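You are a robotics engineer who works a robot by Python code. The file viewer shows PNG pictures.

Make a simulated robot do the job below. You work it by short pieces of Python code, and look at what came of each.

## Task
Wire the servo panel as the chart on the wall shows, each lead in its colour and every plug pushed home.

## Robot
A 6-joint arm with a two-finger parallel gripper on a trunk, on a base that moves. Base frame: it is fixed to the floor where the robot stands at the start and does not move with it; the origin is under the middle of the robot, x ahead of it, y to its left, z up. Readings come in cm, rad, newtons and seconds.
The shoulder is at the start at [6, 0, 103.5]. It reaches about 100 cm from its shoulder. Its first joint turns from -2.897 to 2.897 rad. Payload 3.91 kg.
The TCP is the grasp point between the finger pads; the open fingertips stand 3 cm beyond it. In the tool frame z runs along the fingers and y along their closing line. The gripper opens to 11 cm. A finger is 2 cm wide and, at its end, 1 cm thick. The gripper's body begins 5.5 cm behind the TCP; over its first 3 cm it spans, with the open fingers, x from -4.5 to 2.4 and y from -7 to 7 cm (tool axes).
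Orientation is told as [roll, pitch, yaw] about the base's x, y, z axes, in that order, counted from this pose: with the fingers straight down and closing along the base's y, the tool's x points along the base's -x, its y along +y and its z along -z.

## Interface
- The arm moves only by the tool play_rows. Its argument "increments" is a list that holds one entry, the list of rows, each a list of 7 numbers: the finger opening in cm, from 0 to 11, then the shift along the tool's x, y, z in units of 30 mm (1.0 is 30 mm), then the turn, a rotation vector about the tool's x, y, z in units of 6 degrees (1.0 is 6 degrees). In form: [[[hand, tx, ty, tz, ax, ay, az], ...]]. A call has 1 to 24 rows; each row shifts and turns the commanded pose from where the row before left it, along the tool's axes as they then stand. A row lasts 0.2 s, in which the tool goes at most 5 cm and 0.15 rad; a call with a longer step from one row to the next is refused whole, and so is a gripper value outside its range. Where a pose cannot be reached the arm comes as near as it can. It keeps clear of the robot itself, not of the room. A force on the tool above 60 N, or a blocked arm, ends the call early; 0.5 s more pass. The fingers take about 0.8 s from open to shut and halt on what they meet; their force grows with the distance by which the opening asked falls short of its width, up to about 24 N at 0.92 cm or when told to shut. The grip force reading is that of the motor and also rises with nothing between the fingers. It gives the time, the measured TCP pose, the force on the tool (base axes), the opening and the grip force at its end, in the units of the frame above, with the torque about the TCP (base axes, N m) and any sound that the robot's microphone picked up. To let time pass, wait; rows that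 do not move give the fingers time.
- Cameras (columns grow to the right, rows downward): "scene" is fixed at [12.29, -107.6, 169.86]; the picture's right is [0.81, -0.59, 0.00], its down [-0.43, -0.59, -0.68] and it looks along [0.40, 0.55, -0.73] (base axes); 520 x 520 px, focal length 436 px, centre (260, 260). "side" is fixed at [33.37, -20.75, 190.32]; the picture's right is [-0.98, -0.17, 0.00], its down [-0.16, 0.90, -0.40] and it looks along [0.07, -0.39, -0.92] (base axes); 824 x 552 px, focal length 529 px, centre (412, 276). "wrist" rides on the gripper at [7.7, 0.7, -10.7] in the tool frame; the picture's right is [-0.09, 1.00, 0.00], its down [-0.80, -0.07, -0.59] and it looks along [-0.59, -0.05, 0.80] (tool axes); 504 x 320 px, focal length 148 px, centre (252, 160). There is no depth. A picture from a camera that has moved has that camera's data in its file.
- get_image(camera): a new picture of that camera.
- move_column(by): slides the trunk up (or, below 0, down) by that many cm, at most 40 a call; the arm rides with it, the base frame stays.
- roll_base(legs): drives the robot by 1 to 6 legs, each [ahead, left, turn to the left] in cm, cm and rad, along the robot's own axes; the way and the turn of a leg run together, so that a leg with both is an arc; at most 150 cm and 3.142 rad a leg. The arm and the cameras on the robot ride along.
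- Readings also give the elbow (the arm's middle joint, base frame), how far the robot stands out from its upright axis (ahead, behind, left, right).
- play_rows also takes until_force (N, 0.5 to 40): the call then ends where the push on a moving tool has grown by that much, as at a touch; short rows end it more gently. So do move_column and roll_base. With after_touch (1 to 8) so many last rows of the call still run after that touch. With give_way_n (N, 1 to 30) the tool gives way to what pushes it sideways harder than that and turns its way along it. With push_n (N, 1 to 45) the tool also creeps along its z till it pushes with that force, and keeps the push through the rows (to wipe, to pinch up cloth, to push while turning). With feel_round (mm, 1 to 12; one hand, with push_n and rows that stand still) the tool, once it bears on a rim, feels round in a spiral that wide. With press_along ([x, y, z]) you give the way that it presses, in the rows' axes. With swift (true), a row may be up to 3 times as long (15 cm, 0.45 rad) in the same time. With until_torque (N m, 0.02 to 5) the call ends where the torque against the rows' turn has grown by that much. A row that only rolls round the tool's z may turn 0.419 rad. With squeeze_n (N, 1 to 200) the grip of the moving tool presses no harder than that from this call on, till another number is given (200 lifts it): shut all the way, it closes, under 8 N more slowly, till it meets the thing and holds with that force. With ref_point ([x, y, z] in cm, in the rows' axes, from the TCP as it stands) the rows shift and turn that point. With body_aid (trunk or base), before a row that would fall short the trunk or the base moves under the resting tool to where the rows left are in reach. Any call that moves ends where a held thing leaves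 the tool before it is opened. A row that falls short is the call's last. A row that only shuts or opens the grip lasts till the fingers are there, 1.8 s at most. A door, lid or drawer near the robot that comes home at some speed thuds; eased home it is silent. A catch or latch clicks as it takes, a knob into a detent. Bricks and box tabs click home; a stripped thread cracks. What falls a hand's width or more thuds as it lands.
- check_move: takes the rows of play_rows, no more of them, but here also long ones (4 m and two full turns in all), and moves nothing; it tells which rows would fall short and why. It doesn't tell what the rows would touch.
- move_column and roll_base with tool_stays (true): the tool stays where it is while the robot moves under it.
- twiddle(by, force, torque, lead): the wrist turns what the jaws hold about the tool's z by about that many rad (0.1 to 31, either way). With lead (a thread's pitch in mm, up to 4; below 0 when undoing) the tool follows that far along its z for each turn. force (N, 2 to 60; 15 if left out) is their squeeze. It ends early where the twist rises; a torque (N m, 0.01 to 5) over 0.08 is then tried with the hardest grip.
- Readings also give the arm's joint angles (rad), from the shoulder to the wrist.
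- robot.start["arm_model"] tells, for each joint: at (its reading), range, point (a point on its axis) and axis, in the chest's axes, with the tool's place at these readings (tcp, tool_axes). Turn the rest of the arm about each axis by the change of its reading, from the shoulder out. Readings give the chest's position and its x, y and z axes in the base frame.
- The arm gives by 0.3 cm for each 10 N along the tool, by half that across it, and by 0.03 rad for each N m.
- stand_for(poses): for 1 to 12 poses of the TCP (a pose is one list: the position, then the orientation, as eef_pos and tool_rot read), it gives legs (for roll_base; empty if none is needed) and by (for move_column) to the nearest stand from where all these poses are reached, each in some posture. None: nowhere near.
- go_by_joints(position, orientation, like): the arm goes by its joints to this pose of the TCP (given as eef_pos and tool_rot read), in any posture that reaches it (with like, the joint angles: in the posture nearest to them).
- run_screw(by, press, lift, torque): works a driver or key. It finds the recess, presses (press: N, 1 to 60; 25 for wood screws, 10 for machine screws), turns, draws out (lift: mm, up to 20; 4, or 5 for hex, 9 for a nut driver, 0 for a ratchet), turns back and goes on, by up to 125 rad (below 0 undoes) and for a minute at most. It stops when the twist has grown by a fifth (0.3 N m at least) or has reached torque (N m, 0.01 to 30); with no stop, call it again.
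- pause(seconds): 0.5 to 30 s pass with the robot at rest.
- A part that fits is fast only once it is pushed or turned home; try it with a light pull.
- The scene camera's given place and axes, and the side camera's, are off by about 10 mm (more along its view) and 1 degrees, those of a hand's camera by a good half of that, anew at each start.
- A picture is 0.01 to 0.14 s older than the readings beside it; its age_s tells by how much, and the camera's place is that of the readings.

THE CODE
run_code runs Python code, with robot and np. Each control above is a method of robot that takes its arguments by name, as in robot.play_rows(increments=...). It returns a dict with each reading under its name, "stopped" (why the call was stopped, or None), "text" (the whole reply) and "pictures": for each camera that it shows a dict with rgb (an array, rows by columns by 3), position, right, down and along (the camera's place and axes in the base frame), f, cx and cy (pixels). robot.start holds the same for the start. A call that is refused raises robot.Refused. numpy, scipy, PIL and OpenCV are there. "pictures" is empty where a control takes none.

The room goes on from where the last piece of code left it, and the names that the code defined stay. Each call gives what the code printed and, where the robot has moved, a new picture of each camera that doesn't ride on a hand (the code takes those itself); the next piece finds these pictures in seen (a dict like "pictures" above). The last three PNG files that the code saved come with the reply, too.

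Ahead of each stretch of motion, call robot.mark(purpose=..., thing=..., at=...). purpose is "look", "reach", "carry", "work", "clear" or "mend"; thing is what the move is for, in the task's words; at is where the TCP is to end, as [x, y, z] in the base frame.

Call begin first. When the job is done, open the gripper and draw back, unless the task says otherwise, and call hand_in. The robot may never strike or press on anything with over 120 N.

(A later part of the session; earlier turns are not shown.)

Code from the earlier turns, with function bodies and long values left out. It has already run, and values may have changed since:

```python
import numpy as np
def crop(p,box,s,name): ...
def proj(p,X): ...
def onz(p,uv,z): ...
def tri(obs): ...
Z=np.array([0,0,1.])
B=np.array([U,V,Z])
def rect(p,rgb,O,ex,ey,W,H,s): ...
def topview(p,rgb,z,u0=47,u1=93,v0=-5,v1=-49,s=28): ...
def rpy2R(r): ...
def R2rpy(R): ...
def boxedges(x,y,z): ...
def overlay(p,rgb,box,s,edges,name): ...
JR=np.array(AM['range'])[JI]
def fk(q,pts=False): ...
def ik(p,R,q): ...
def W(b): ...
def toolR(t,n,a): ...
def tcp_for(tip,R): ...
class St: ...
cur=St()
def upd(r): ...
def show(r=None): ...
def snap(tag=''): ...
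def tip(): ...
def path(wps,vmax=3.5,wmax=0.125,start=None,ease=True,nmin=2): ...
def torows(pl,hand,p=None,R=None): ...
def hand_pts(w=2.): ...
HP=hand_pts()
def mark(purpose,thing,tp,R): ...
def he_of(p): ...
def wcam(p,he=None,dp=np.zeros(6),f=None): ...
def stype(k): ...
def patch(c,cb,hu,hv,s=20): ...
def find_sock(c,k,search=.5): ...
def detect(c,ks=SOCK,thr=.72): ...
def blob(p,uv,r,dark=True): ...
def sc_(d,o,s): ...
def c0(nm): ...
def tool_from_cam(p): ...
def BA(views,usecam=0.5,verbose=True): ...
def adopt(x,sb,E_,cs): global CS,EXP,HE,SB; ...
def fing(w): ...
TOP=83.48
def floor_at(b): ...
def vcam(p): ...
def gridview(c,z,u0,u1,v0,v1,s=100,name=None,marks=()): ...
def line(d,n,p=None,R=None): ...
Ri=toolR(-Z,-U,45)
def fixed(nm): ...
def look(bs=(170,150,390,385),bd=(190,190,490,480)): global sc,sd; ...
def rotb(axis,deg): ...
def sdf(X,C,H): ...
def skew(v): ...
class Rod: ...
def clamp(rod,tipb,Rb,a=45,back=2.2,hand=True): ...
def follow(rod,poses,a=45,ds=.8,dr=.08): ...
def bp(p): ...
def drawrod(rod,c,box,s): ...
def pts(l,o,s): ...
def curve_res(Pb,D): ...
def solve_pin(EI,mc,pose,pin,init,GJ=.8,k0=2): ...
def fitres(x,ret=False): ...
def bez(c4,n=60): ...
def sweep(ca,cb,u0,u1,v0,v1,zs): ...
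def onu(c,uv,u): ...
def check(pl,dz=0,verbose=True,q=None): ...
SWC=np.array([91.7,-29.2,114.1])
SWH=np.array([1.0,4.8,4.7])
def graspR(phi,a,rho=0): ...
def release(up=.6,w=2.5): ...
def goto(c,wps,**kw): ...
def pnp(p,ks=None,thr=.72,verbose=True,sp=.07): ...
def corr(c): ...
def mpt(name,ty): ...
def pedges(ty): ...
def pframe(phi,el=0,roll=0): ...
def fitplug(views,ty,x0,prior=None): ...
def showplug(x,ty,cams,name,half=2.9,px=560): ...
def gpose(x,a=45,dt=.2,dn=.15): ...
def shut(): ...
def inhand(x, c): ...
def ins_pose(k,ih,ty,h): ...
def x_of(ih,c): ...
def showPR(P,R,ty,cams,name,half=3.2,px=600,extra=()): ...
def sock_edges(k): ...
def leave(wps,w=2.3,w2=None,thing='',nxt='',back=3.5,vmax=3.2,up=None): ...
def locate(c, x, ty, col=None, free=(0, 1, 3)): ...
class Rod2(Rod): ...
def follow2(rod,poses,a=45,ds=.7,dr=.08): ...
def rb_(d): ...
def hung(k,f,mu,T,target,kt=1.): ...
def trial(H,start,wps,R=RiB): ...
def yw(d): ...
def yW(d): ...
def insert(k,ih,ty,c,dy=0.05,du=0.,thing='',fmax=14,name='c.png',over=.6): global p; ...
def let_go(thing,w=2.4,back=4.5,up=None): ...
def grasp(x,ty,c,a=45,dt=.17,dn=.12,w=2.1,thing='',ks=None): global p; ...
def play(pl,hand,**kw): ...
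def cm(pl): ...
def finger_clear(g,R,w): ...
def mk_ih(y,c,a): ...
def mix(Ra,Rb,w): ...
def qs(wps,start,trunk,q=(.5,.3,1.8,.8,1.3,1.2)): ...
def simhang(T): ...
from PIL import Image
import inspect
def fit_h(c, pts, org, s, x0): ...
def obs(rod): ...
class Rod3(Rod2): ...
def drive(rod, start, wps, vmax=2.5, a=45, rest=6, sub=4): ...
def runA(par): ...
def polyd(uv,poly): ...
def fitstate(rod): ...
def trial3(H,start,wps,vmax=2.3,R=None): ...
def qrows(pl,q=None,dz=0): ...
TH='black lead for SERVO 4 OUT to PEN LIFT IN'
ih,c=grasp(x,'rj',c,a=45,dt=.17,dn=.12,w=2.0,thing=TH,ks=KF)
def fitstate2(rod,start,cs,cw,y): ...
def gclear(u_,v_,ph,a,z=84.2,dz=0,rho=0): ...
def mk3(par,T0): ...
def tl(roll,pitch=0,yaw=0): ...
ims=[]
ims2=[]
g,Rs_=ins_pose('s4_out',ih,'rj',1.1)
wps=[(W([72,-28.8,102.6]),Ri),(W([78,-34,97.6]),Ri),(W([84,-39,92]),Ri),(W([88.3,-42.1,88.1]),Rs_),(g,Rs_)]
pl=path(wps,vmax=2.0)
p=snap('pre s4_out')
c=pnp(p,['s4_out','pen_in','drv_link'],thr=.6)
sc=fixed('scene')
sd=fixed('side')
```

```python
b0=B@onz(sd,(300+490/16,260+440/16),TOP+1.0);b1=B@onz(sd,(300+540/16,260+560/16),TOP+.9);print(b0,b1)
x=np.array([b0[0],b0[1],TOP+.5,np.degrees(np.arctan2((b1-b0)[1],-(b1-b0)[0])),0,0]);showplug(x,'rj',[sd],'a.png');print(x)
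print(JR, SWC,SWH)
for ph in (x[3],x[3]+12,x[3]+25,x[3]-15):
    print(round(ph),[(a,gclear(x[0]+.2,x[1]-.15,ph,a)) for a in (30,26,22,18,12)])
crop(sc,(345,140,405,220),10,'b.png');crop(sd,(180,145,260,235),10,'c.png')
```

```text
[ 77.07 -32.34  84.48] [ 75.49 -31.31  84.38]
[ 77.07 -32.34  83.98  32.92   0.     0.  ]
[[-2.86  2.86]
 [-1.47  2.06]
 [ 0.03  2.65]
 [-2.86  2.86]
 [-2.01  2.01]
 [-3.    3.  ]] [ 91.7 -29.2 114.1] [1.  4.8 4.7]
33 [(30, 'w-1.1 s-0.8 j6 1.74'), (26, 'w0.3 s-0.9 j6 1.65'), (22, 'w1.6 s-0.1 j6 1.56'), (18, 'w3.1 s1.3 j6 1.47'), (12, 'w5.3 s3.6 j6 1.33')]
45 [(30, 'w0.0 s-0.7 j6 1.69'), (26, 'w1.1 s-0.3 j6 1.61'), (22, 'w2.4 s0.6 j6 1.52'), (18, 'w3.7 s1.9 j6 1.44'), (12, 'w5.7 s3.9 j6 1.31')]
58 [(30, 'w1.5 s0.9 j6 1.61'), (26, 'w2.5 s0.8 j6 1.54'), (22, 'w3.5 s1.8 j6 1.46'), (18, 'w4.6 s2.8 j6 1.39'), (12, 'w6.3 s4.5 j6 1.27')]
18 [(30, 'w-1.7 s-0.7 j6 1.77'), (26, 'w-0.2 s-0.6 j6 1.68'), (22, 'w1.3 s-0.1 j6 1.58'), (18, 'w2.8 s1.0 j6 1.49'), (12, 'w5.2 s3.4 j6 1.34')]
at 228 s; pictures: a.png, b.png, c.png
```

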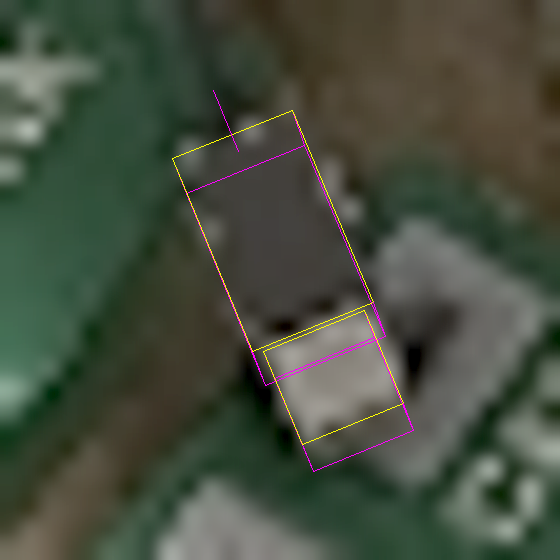

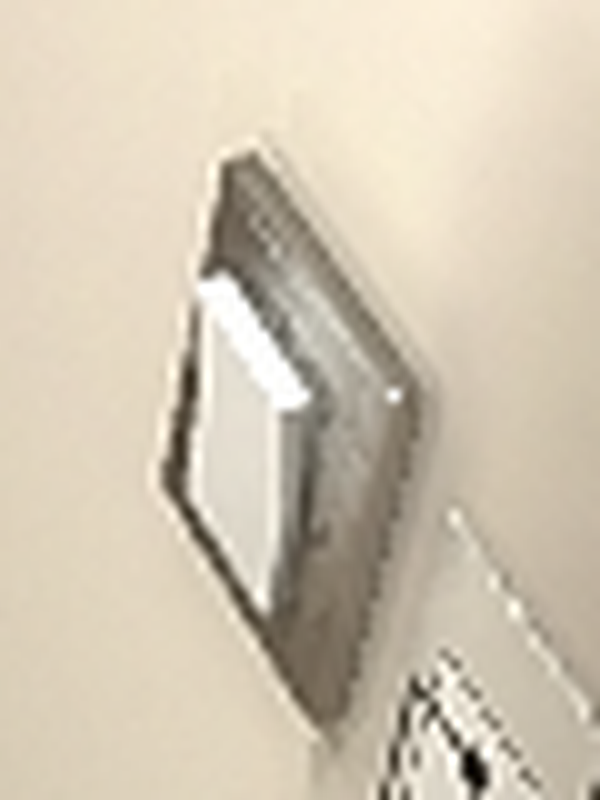

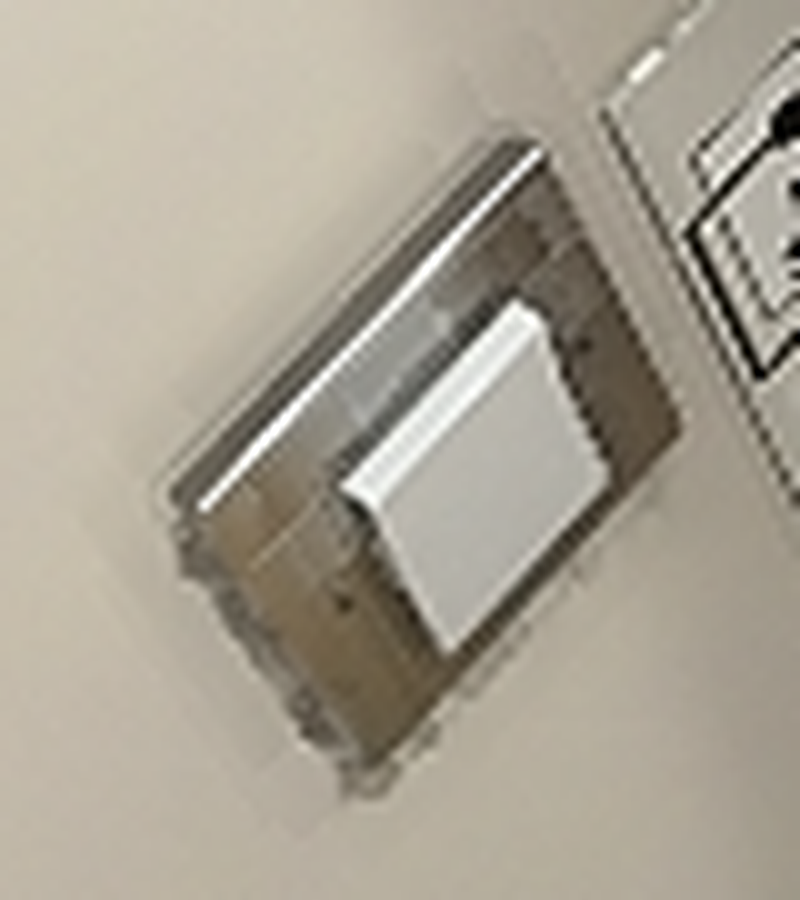

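```python
for n,(a_,b_) in {'rock TL':((200,283),(372,500)),'rock TR':((285,410),(545,335)),'rock BR':((265,618),(610,475)),'plate TL':((225,165),(205,508)),'plate TR':((395,397),(545,150)),'plate BL':((165,480),(375,760)),'plate BR':((320,735),(680,430))}.items():
    print(n,B@tri([(sc,(345+a_[0]/10,140+a_[1]/10)),(sd,(180+b_[0]/10,145+b_[1]/10))]))
for dz in (-22,-12,0,10):
  for ph in (33,45,52):
    print(dz,ph,[(a,gclear(x[0]+.2,x[1]-.15,ph,a,dz=dz)) for a in (30,26,22)])
```

```text
rock TL [ 90.74 -27.24 116.98]
rock TR [ 90.81 -31.38 116.7 ]
rock BR [ 91.42 -31.55 111.48]
plate TL [ 91.88 -25.25 118.37]
plate TR [ 91.89 -33.56 118.45]
plate BL [ 91.93 -25.21 110.2 ]
plate BR [ 92.11 -33.53 109.8 ]
-22 33 [(30, 'w-0.1 s-0.7 j6 2.21'), (26, 'w1.1 s-0.2 j6 2.13'), (22, 'w2.3 s0.6 j6 2.04')]
-22 45 [(30, 'w1.2 s-0.4 j6 2.15'), (26, 'w2.2 s0.6 j6 2.08'), (22, 'w3.3 s1.6 j6 2.00')]
-22 52 [(30, 'w2.1 s0.5 j6 2.10'), (26, 'w3.0 s1.4 j6 2.03'), (22, 'w4.0 s2.3 j6 1.96')]
-12 33 [(30, 'w-0.7 s-0.9 j6 1.97'), (26, 'w0.6 s-0.7 j6 1.89'), (22, 'w2.0 s0.2 j6 1.80')]
-12 45 [(30, 'w0.5 s-0.7 j6 1.92'), (26, 'w1.6 s-0.1 j6 1.84'), (22, 'w2.8 s1.1 j6 1.76')]
-12 52 [(30, 'w1.4 s-0.3 j6 1.88'), (26, 'w2.4 s0.7 j6 1.80'), (22, 'w3.4 s1.8 j6 1.73')]
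0 33 [(30, 'w-1.1 s-0.7 j6 1.74'), (26, 'w0.3 s-0.9 j6 1.65'), (22, 'w1.7 s-0.1 j6 1.56')]
0 45 [(30, 'w-0.0 s-0.7 j6 1.69'), (26, 'w1.1 s-0.3 j6 1.61'), (22, 'w2.4 s0.6 j6 1.52')]
0 52 [(30, 'w0.8 s-0.1 j6 1.65'), (26, 'w1.8 s0.1 j6 1.57'), (22, 'w2.9 s1.2 j6 1.49')]
10 33 [(30, 'w-1.3 s-0.9 j6 1.58'), (26, 'w0.0 s-0.7 j6 1.49'), (22, 'w1.4 s0.0 j6 1.39')]
10 45 [(30, 'w-0.4 s-0.6 j6 1.53'), (26, 'w0.8 s-0.4 j6 1.45'), (22, 'w2.1 s0.3 j6 1.36')]
10 52 [(30, 'w0.4 s0.2 j6 1.50'), (26, 'w1.5 s-0.3 j6 1.41'), (22, 'w2.6 s0.9 j6 1.33')]
at 228 s; pictures: none, as the robot has not moved
```

```python
from PIL import ImageDraw
def wrist_overlay(cam,box,s,name):
    _,_,P,A=fk(cur.q,True);P=P@cur.chR.T+cur.ch;A=A@cur.chR.T
    im=Image.fromarray(cam['rgb']).crop(box).resize(((box[2]-box[0])*s,(box[3]-box[1])*s),Image.LANCZOS);d=ImageDraw.Draw(im)
    e1=np.cross(A[4],Z);e1/=np.linalg.norm(e1);e2=np.cross(A[4],e1);an=np.linspace(0,6.3,40)
    for s_ in(-4.5,3,10.2):
        X=P[4]+A[4]*s_+4.2*(np.cos(an)[:,None]*e1+np.sin(an)[:,None]*e2);uv=(proj(cam,X)-box[:2])*s;d.line([tuple(q) for q in uv],fill='yellow')
    for q in (proj(cam,cur.p+HP@cur.R.T)-box[:2])*s: d.ellipse([q[0]-2,q[1]-2,q[0]+2,q[1]+2],fill='red')
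    im.save(name)
wrist_overlay(sc,(250,225,390,355),7,'a.png');wrist_overlay(sd,(290,170,430,290),7,'b.png')
SW2C=np.array([[92.3,-29.35,114.15],[91.65,-29.4,114.2]]);SW2H=np.array([[.45,4.3,4.4],[.95,2.3,2.9]])
src=inspect.getsource(check).replace('SWC[None],SWH[None]','SW2C,SW2H');exec(src)
for ph in (33,45,52,58):
    print(ph,[(a,gclear(x[0]+.2,x[1]-.15,ph,a)) for a in (30,26,24,22)])
```

```text
33 [(30, 'w-1.1 s-0.3 j6 1.74'), (26, 'w0.3 s0.0 j6 1.65'), (24, 'w1.0 s0.3 j6 1.61'), (22, 'w1.7 s0.3 j6 1.56')]
45 [(30, 'w-0.0 s-0.1 j6 1.69'), (26, 'w1.1 s-0.1 j6 1.61'), (24, 'w1.8 s0.5 j6 1.56'), (22, 'w2.4 s1.1 j6 1.52')]
52 [(30, 'w0.8 s0.4 j6 1.65'), (26, 'w1.8 s1.3 j6 1.57'), (24, 'w2.4 s1.2 j6 1.53'), (22, 'w2.9 s1.5 j6 1.49')]
58 [(30, 'w1.5 s1.6 j6 1.61'), (26, 'w2.5 s2.0 j6 1.54'), (24, 'w3.0 s1.8 j6 1.50'), (22, 'w3.5 s1.9 j6 1.46')]
at 228 s; pictures: a.png, b.png
```

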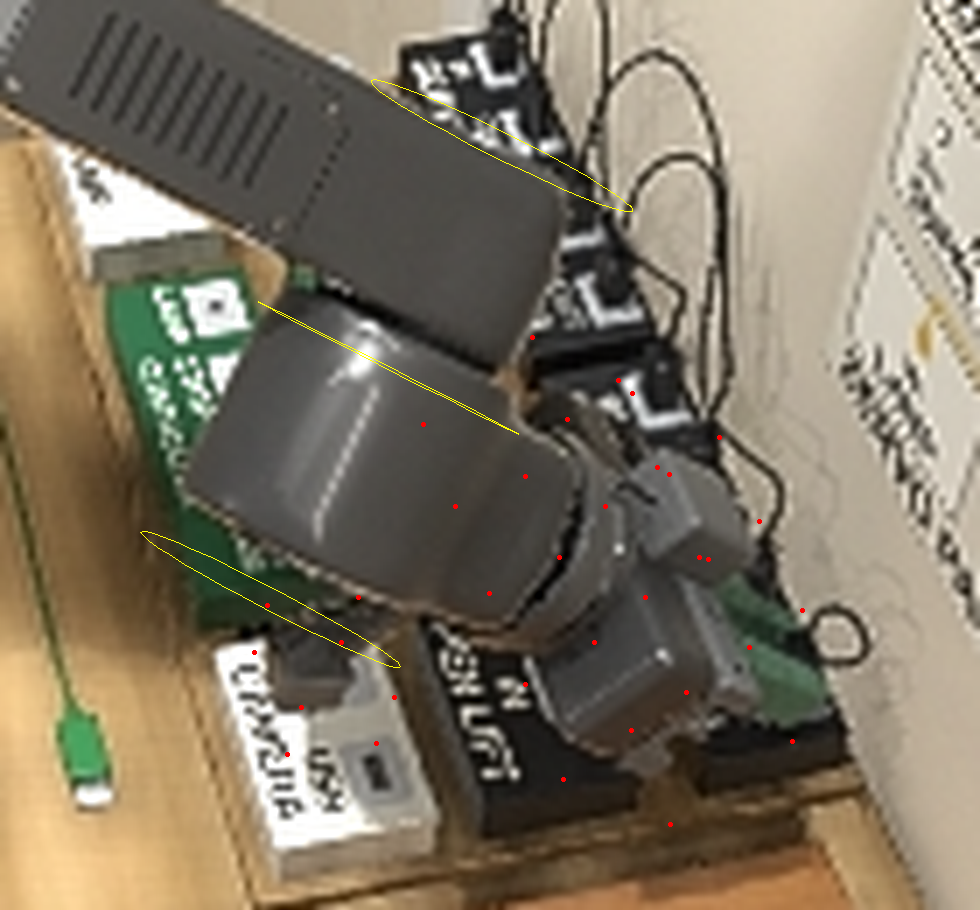

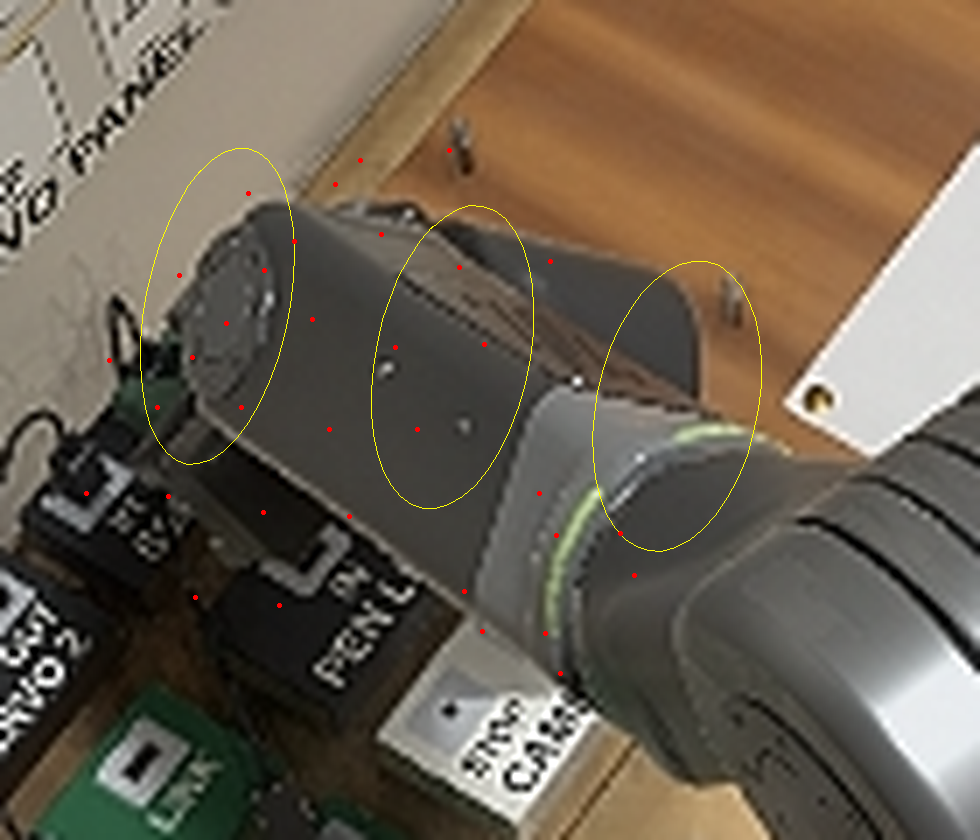

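```python
xg=x.copy();xg[3]=46
g,Rr=gpose(xg,20,-.1,.12); hov=g+Z*1.9+pframe(*xg[3:])[:,0]*.2
wps=[(W([81.5,-38.5,91]),mix(cur.R,Rr,.4)),(hov+W([0,-.6,2.2]),mix(cur.R,Rr,.95)),(hov,Rr)]
t1=tip()-3.5*cur.R[:,2]+Z*.8
pl=path([(t1,cur.R)]+wps,vmax=3.0);i0=check(pl);assert i0['dq']<.3 and i0['switch']>1.2
r=leave(wps,w=2.2,w2=2.9,thing='black lead plug in SERVO 4 OUT',nxt='free plug of the black lead, for PEN LIFT IN',vmax=3.0)
p=snap('hov k1b'); c=pnp(p,['ctl_lamp','ctl_stop','ctl_link','cam_usb','cam_stop','lamp_in','drv_pow','sup_12','sup_5','pen_in'])
Image.fromarray(p['rgb']).resize((1512,960),Image.LANCZOS).save('b.png')
sd=fixed('side');sc=fixed('scene')
showplug(x,'rj',[c,sd,sc],'a.png');wrist_overlay(sc,(260,160,400,320),6,'c.png')
```

```text
{'n': 15.0, 'wall': 3.4, 'switch': 2.1, 'floor': 5.2, 'lim': 0.54, 'j6': (0.32, 1.46), 'dq': 0.29, 'err': 0.01} qend [0.57 0.96 1.01 0.21 1.46 0.59]
{'n': 18.0, 'wall': 3.4, 'switch': 2.1, 'floor': 4.5, 'lim': 0.54, 'j6': (0.32, 1.46), 'dq': 0.29, 'err': 0.01} qend [0.57 0.96 1.01 0.21 1.46 0.59]
t 233.1 tip [ 77.33 -32.3   85.99] F [ 0.37 -0.6  -0.1 ] T [ 0.01 -0.05  0.06] w 2.89 0.1 q [0.57 0.96 1.   0.21 1.46 0.58] ch 99.0 stop None
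pnp {'ctl_lamp': 0.16, 'ctl_stop': 0.1, 'ctl_link': 0.37, 'cam_usb': 0.15, 'sup_12': 0.07} corr [-0.06  0.   -0.01] tip [ 77.2  -32.29  85.95]
at 233 s; pictures: scene, side, b.png, a.png, c.png
```

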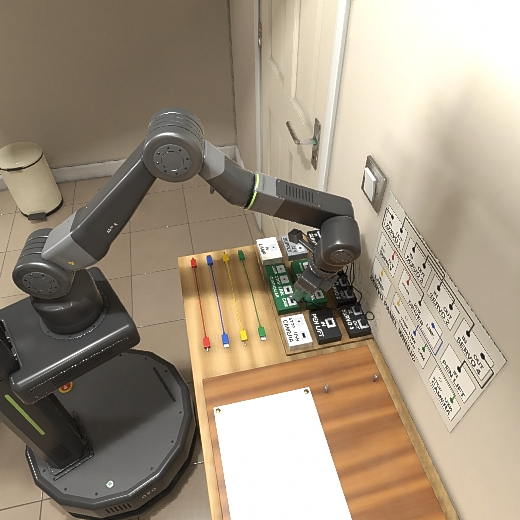

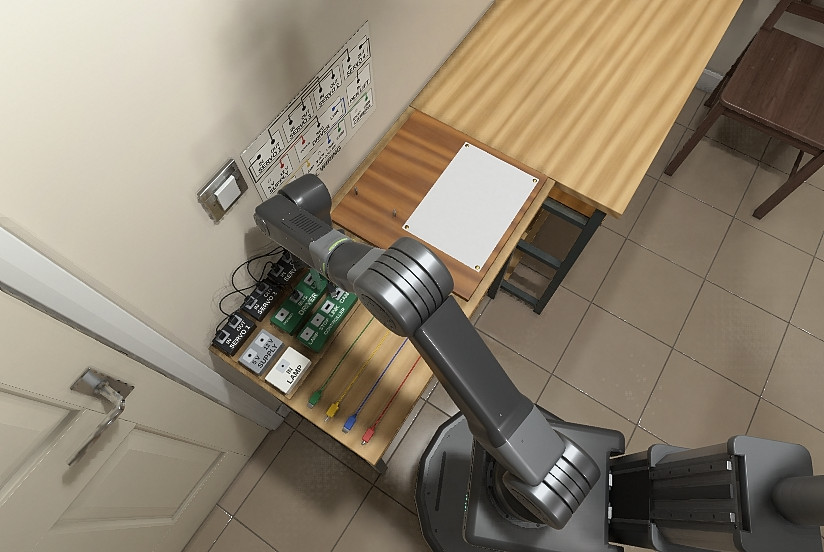

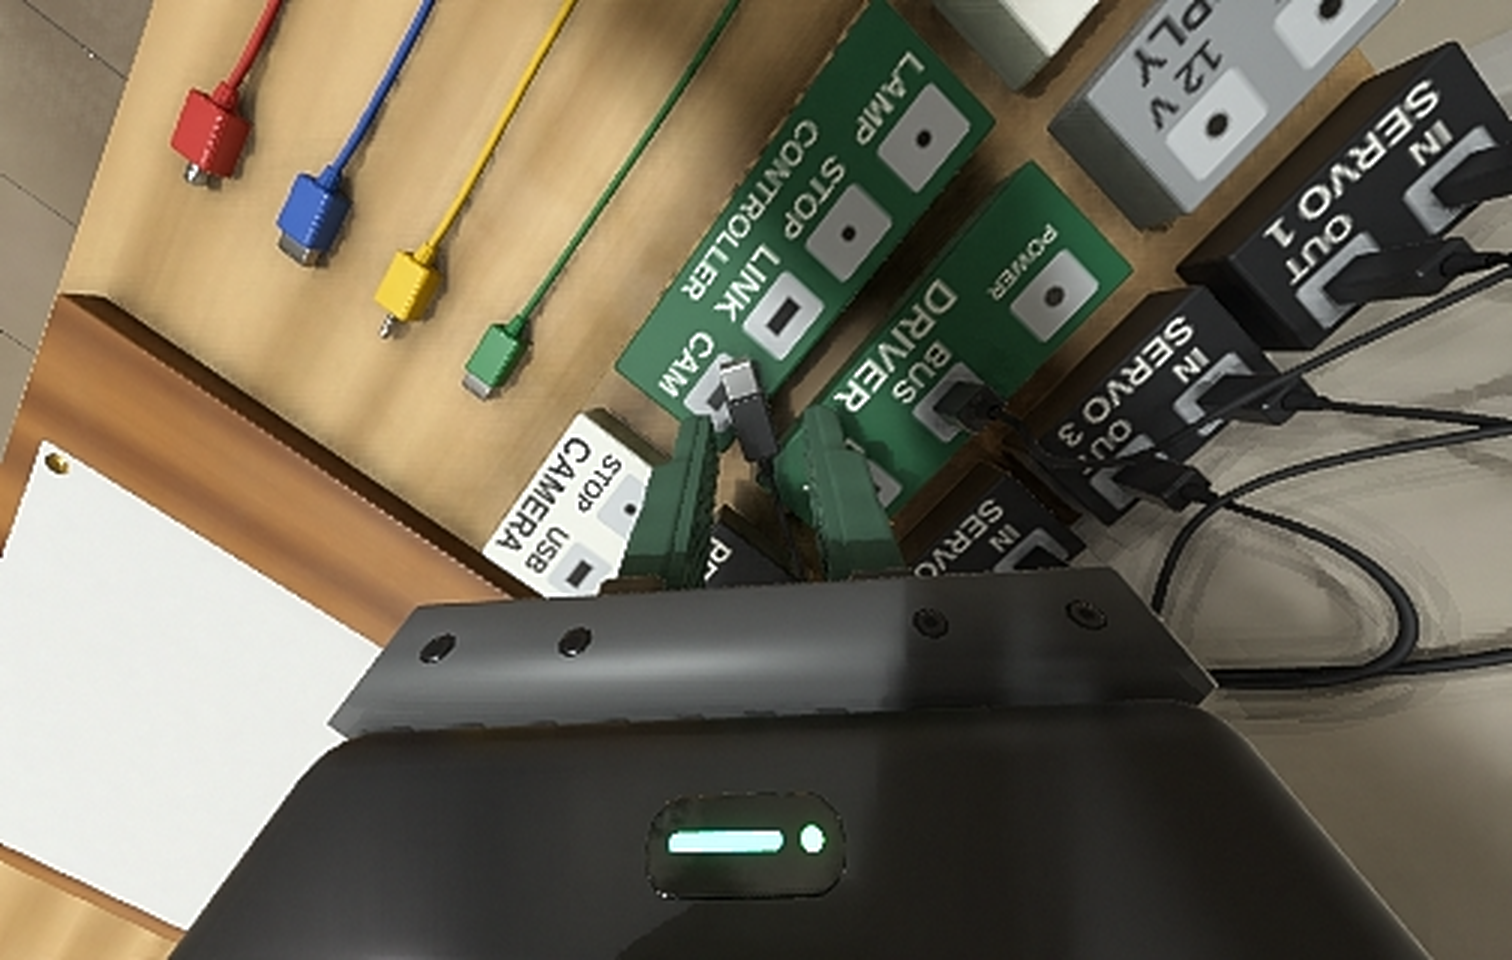

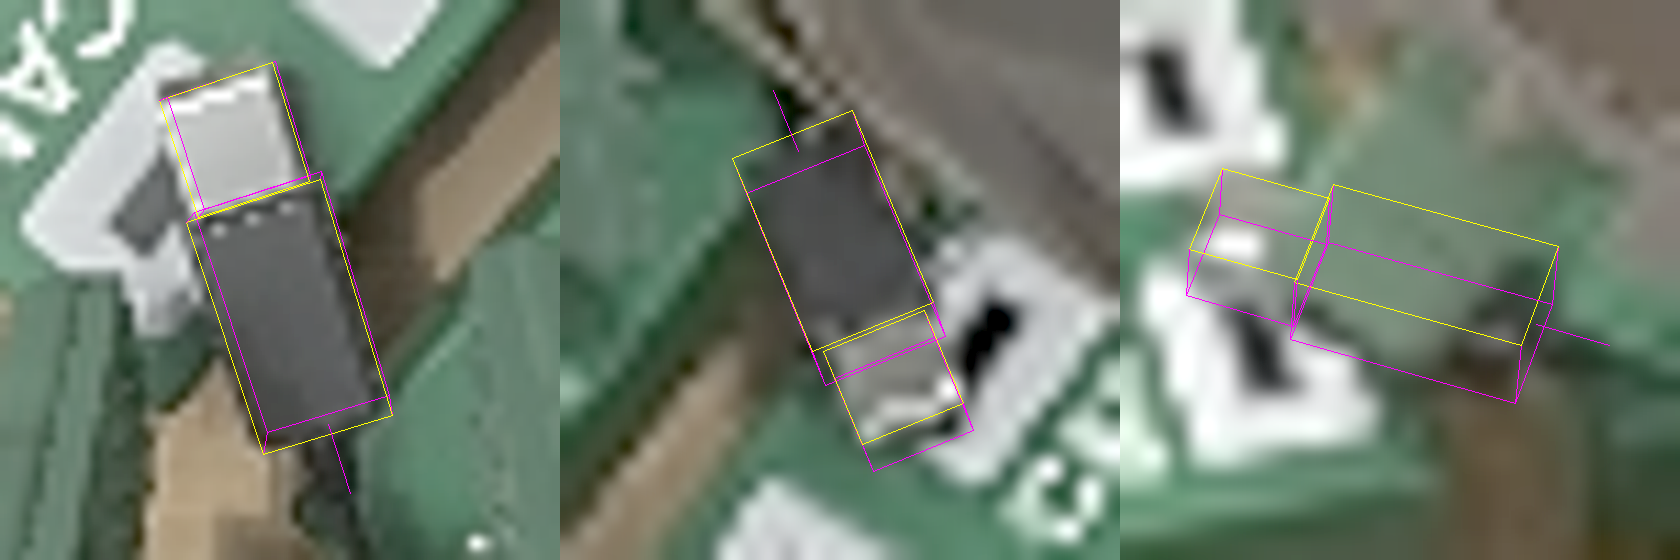

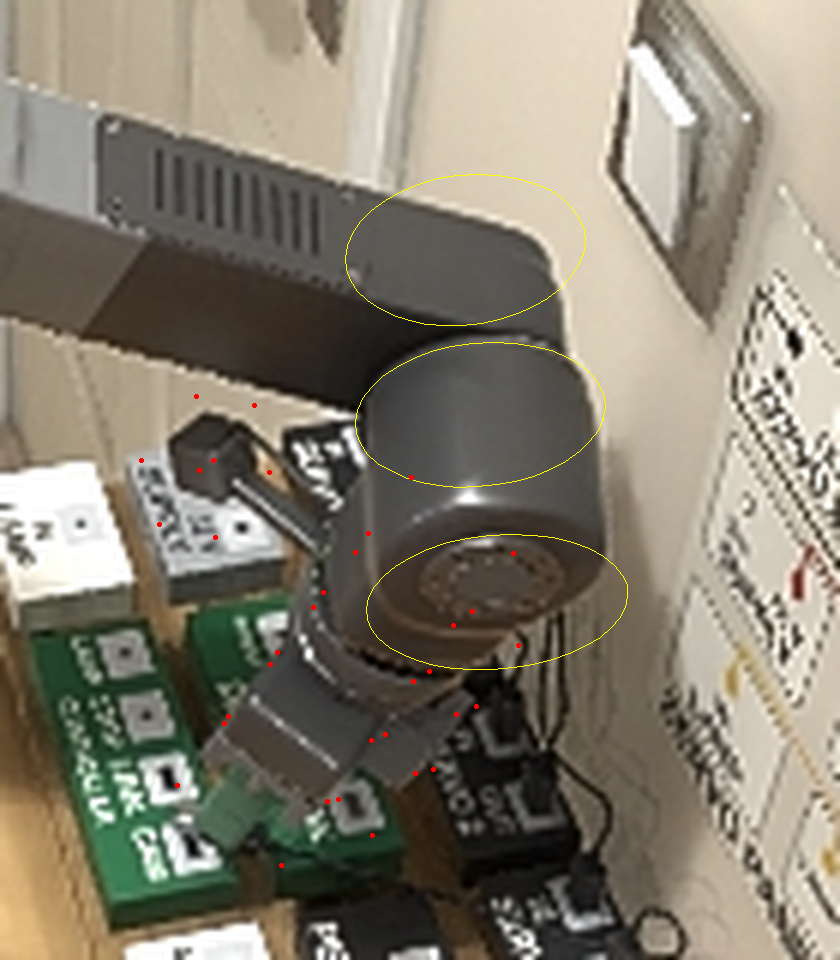

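```python
crop(c,(232,112,272,162),16,'a.png');crop(sd,(320,278,344,304),30,'b.png');u0=proj(sc,W(x[:3]));print(u0);crop(sc,(282,290,308,308),36,'c.png')
```

```text
[[299.03 298.57]]
at 233 s; pictures: a.png, b.png, c.png
```

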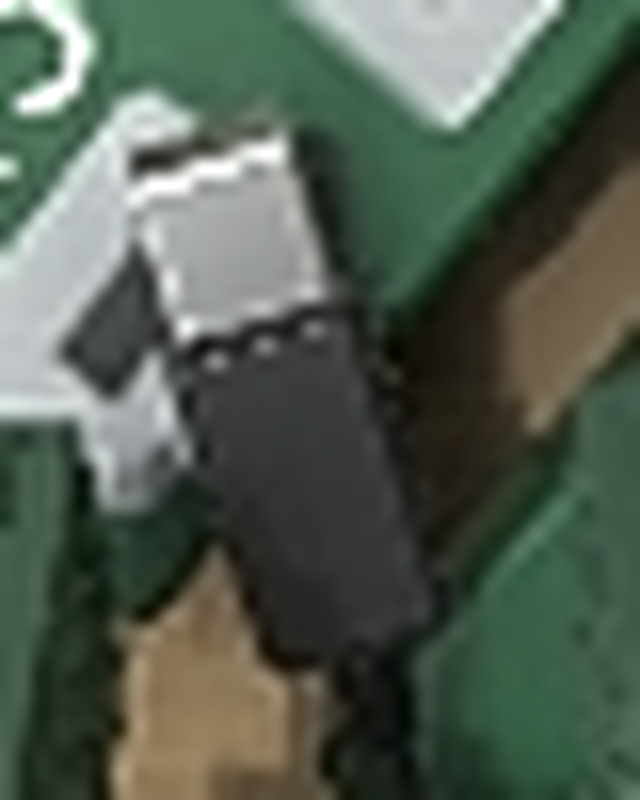

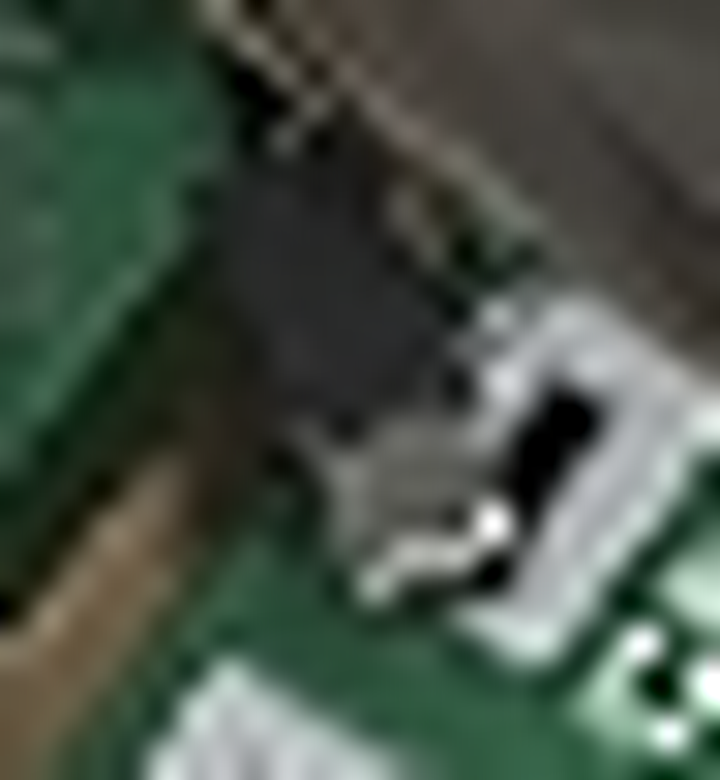

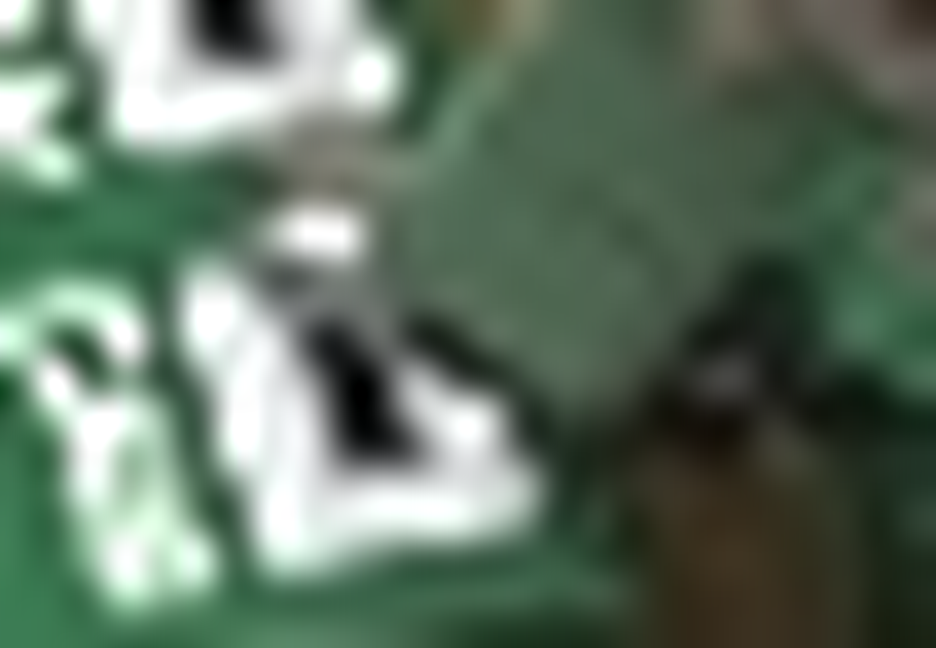

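```python
dw=sc_({'tLT':(128,180),'tRT':(287,135),'fLT':(165,352),'fRT':(352,303),'rLT':(272,680),'rRT':(443,622)},(232,112),16)
ds=sc_({'tRT':(362,602),'tLT':(510,532),'fRT':(290,440),'fLT':(470,365),'rRT':(195,200)},(320,278),30)
dc=sc_({'tLT':(250,222),'rLT':(728,378)},(282,290),36)
y=fitplug([(c,dw,.5),(sd,ds,.5),(sc,dc,.6)],'rj',x,prior=[1,1,.3,20,15,8]);showplug(y,'rj',[c,sd,sc],'a.png')
```

```text
plug [ 76.96 -32.42  83.96  34.47  -7.5    5.95] sd [0.04 0.05 0.1  0.78 2.28 4.76] rms 0.65
at 233 s; pictures: a.png
```

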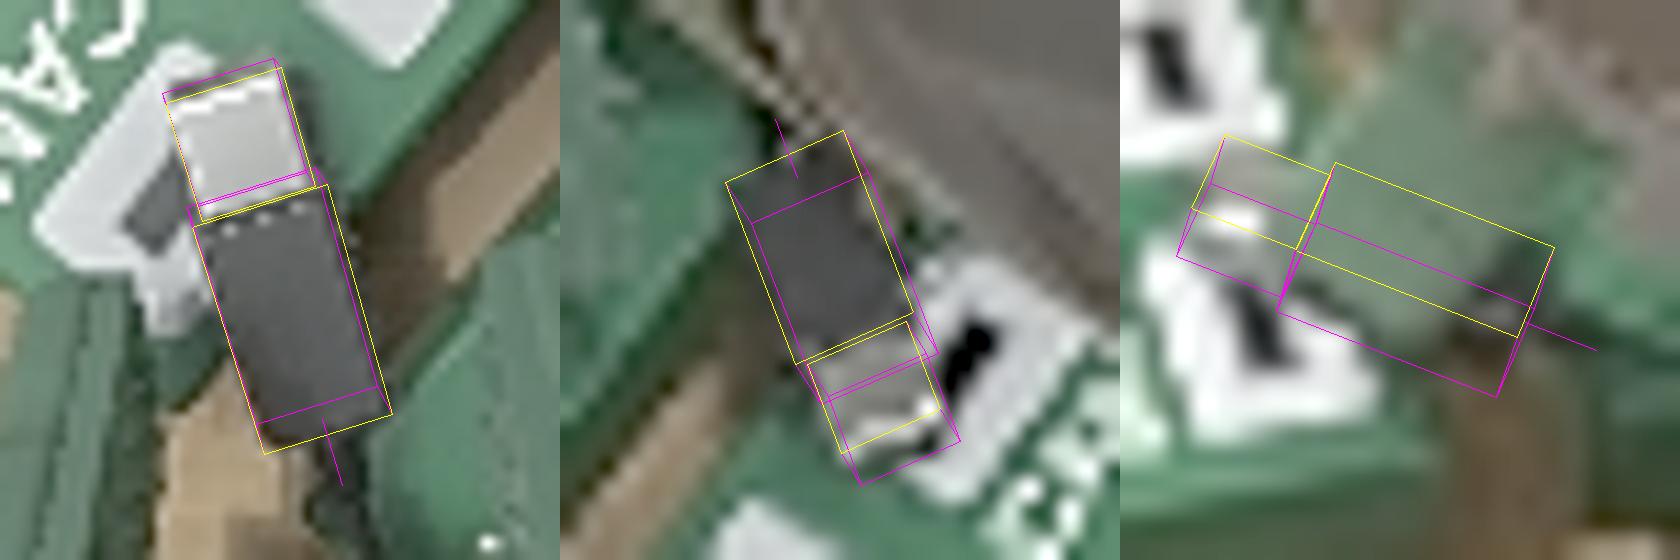

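```python
TH2='free plug of the black lead, for PEN LIFT IN'
Rg1=graspR(38,20)[0];g1=W([y[0]+.0,y[1]+.0,TOP+.50])
print('finger',finger_clear(g1,Rg1,2.4))
for ph in (15,22,30): print(ph,[(a,gclear(72.9,-39.8,ph,a)) for a in (34,32,30)])
mark('mend',TH2,g1,Rg1)
pl=goto(c,[(g1+Z*.9,Rg1),(g1,Rg1)],vmax=.7,ease=False);check(pl)
r=play(pl,[2.6]+[2.4]*(len(pl)-1),until_force=6);print(r['stopped'])
shut();p=snap('grip k1b 1');c=pnp(p,['ctl_lamp','ctl_stop','cam_usb','sup_12','drv_pow'])
y2=y.copy();y2[3]=38;y2[5]=0;showplug(y2,'rj',[c],'a.png')
```

```text
finger 0.16
15 [(34, 'w0.4 s1.4 j6 1.79'), (32, 'w1.1 s1.9 j6 1.75'), (30, 'w1.8 s2.0 j6 1.70')]
22 [(34, 'w0.5 s2.6 j6 1.80'), (32, 'w1.2 s2.7 j6 1.75'), (30, 'w1.9 s2.6 j6 1.71')]
30 [(34, 'w0.9 s4.8 j6 1.79'), (32, 'w1.5 s4.5 j6 1.75'), (30, 'w2.2 s4.3 j6 1.70')]
{'n': 3.0, 'wall': 2.8, 'switch': 1.6, 'floor': 7.0, 'lim': 0.54, 'j6': (1.45, 1.47), 'dq': 0.07, 'err': 0.01} qend [0.56 0.99 1.   0.17 1.45 0.46]
None
t 235.2 tip [ 77.02 -32.49  84.02] F [-0.49 -0.64  0.7 ] T [-0.02  0.03 -0.02] w 1.41 23.9 q [0.56 0.99 1.01 0.17 1.45 0.46] ch 99.0 stop None
pnp {'ctl_lamp': 0.1, 'ctl_stop': 0.1, 'cam_usb': 0.03, 'sup_12': 0.02, 'drv_pow': 0.12} corr [-0.15  0.02  0.05] tip [ 76.82 -32.43  84.01]
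at 235 s; pictures: scene, side, a.png
```

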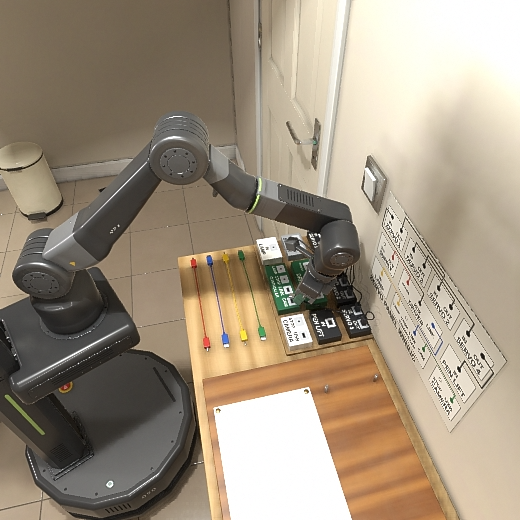

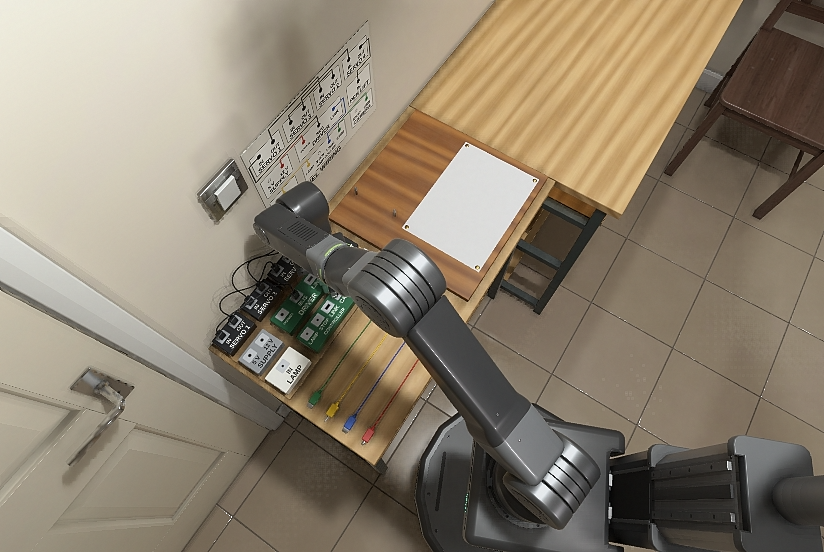

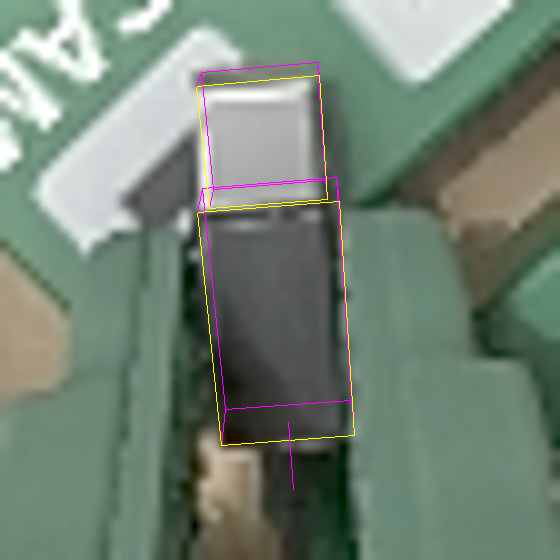

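```python
xp=np.array([72.8,-40.0,TOP+.5,27,0,0]);gp,Rp_=gpose(xp,12.5,.12,.09)
mark('mend',TH2,gp,Rp_)
pl=goto(c,[(tip()+corr(c)+W([-.6,-.6,1.3]),mix(cur.R,Rp_,.3)),(gp+W([.3,.9,1.1]),Rp_),(gp,Rp_)],vmax=1.5);check(pl);r=play(pl,0);show()
p=snap('placed');c=pnp(p,['ctl_lamp','ctl_stop','ctl_link','ctl_cam','drv_link','drv_pow']);showplug(xp,'rj',[c,fixed('scene')],'a.png')
g,Rr=gpose(xp,31,.1,.12);print(finger_clear(g,Rr,2.1))
check(goto(c,[(g,Rr)]))
```

```text
{'n': 9.0, 'wall': 3.3, 'switch': 2.3, 'floor': 7.7, 'lim': 0.57, 'j6': (1.26, 1.44), 'dq': 0.04, 'err': 0.01} qend [0.66 0.9  1.19 0.05 1.26 0.2 ]
t 237.5 tip [ 72.76 -39.89  84.07] F [-0.08  0.18 -0.4 ] T [ 0.01 -0.03  0.02] w 1.41 23.9 q [0.65 0.9  1.19 0.04 1.27 0.21] ch 99.0 stop None
pnp {'ctl_lamp': 0.1, 'ctl_stop': 0.22, 'ctl_link': 0.03, 'ctl_cam': 1.54, 'drv_link': 0.14, 'drv_pow': 0.13} corr [-0.07  0.    0.15] tip [ 72.7  -39.94  84.22]
0.1
{'n': 5.0, 'wall': 1.8, 'switch': 4.4, 'floor': 5.4, 'lim': 0.32, 'j6': (1.32, 1.69), 'dq': 0.12, 'err': 0.0} qend [0.68 1.08 0.91 0.1  1.69 0.18]
at 237 s; pictures: scene, side, a.png
```

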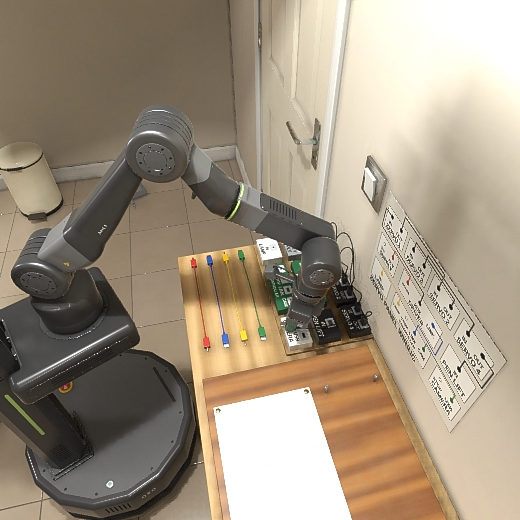

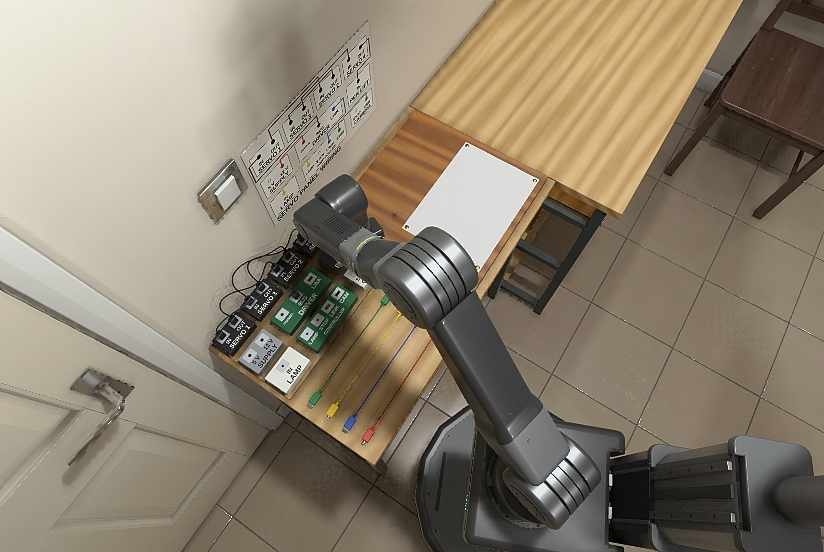

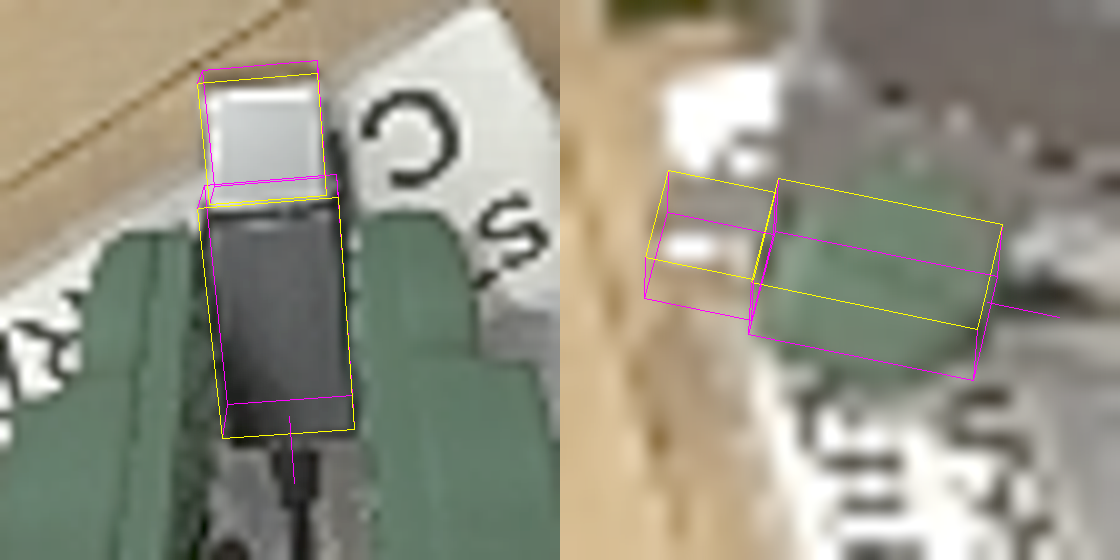

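```python
c=pnp(p,['ctl_lamp','ctl_stop','ctl_link','drv_link','drv_pow'])
g,Rr=gpose(xp,31,.05,.17);mark('mend',TH2,g,Rr)
pl=[(cur.p,cur.R)]+goto(c,[(g,Rr)],vmax=1,ease=False);r=play(pl,2.1);show()
p=snap('regrip');c=pnp(p,['ctl_lamp','ctl_stop','ctl_link','drv_link','drv_pow']);sc=fixed('scene')
x=locate(c,xp,'rj');showplug(x,'rj',[c,sc],'a.png')
```

```text
pnp {'ctl_lamp': 0.1, 'ctl_stop': 0.13, 'ctl_link': 0.16, 'drv_link': 0.14, 'drv_pow': 0.07} corr [-0.06  0.03  0.13] tip [ 72.7  -39.91  84.19]
t 239.1 tip [ 72.88 -40.16  84.16] F [0.42 0.29 0.3 ] T [ 0.02 -0.04  0.02] w 2.1 0.0 q [0.68 1.07 0.9  0.1  1.7  0.17] ch 99.0 stop None
pnp {'ctl_lamp': 0.02, 'ctl_link': 0.03, 'drv_pow': 0.08} corr [-0.01  0.05  0.04] tip [ 72.81 -40.12  84.16]
located [ 72.91 -39.86  83.98  23.84   0.     0.  ] 33.1
at 239 s; pictures: scene, side, a.png
```

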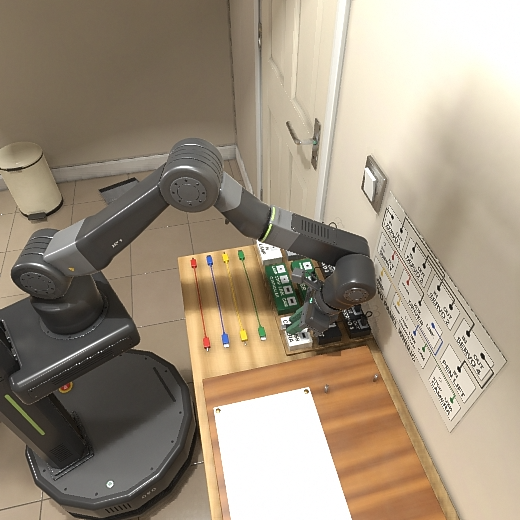

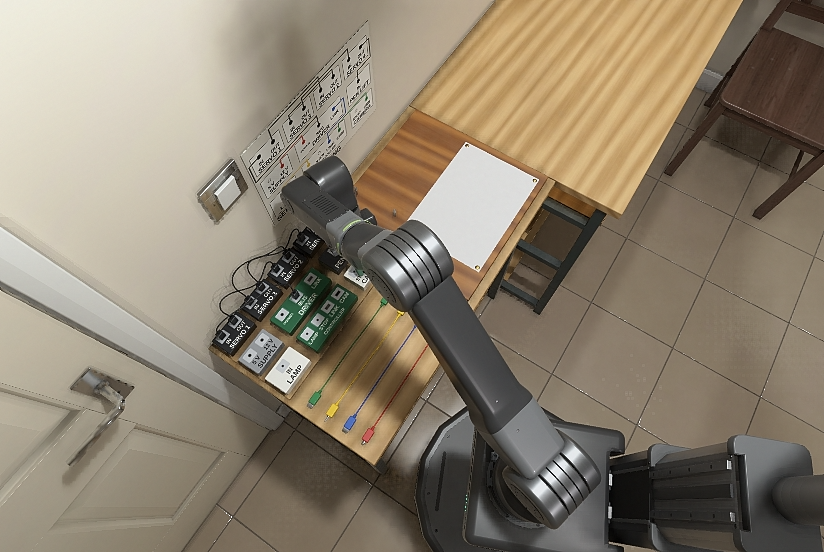

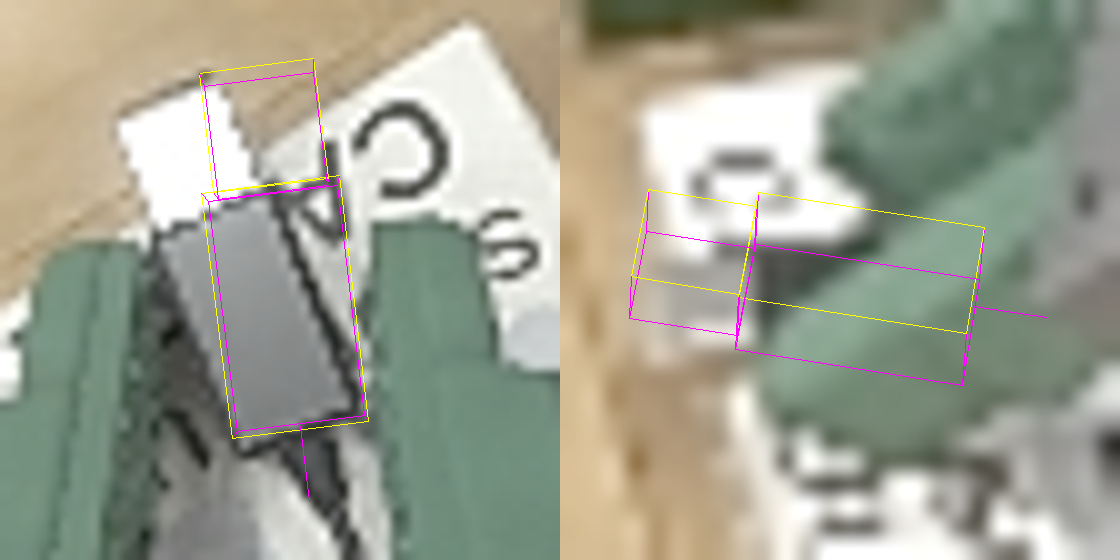

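```python
shut();p=snap('regrip2');c=pnp(p,['ctl_lamp','ctl_stop','ctl_link','drv_link','drv_pow']);sc=fixed('scene')
x=locate(c,xp,'rj');showplug(x,'rj',[c,sc],'a.png')
```

```text
t 239.8 tip [ 72.72 -39.95  84.27] F [ 0.12 -0.28 -0.7 ] T [-0.01 -0.02 -0.01] w 1.38 23.8 q [0.68 1.07 0.9  0.11 1.7  0.18] ch 99.0 stop None
pnp {'ctl_lamp': 0.04, 'ctl_link': 0.16, 'drv_pow': 0.09} corr [-0.02 -0.04 -0.02] tip [ 72.71 -40.01  84.18]
located [ 72.77 -39.95  83.98  27.8    0.     0.  ] 43.6
at 240 s; pictures: scene, side, a.png
```

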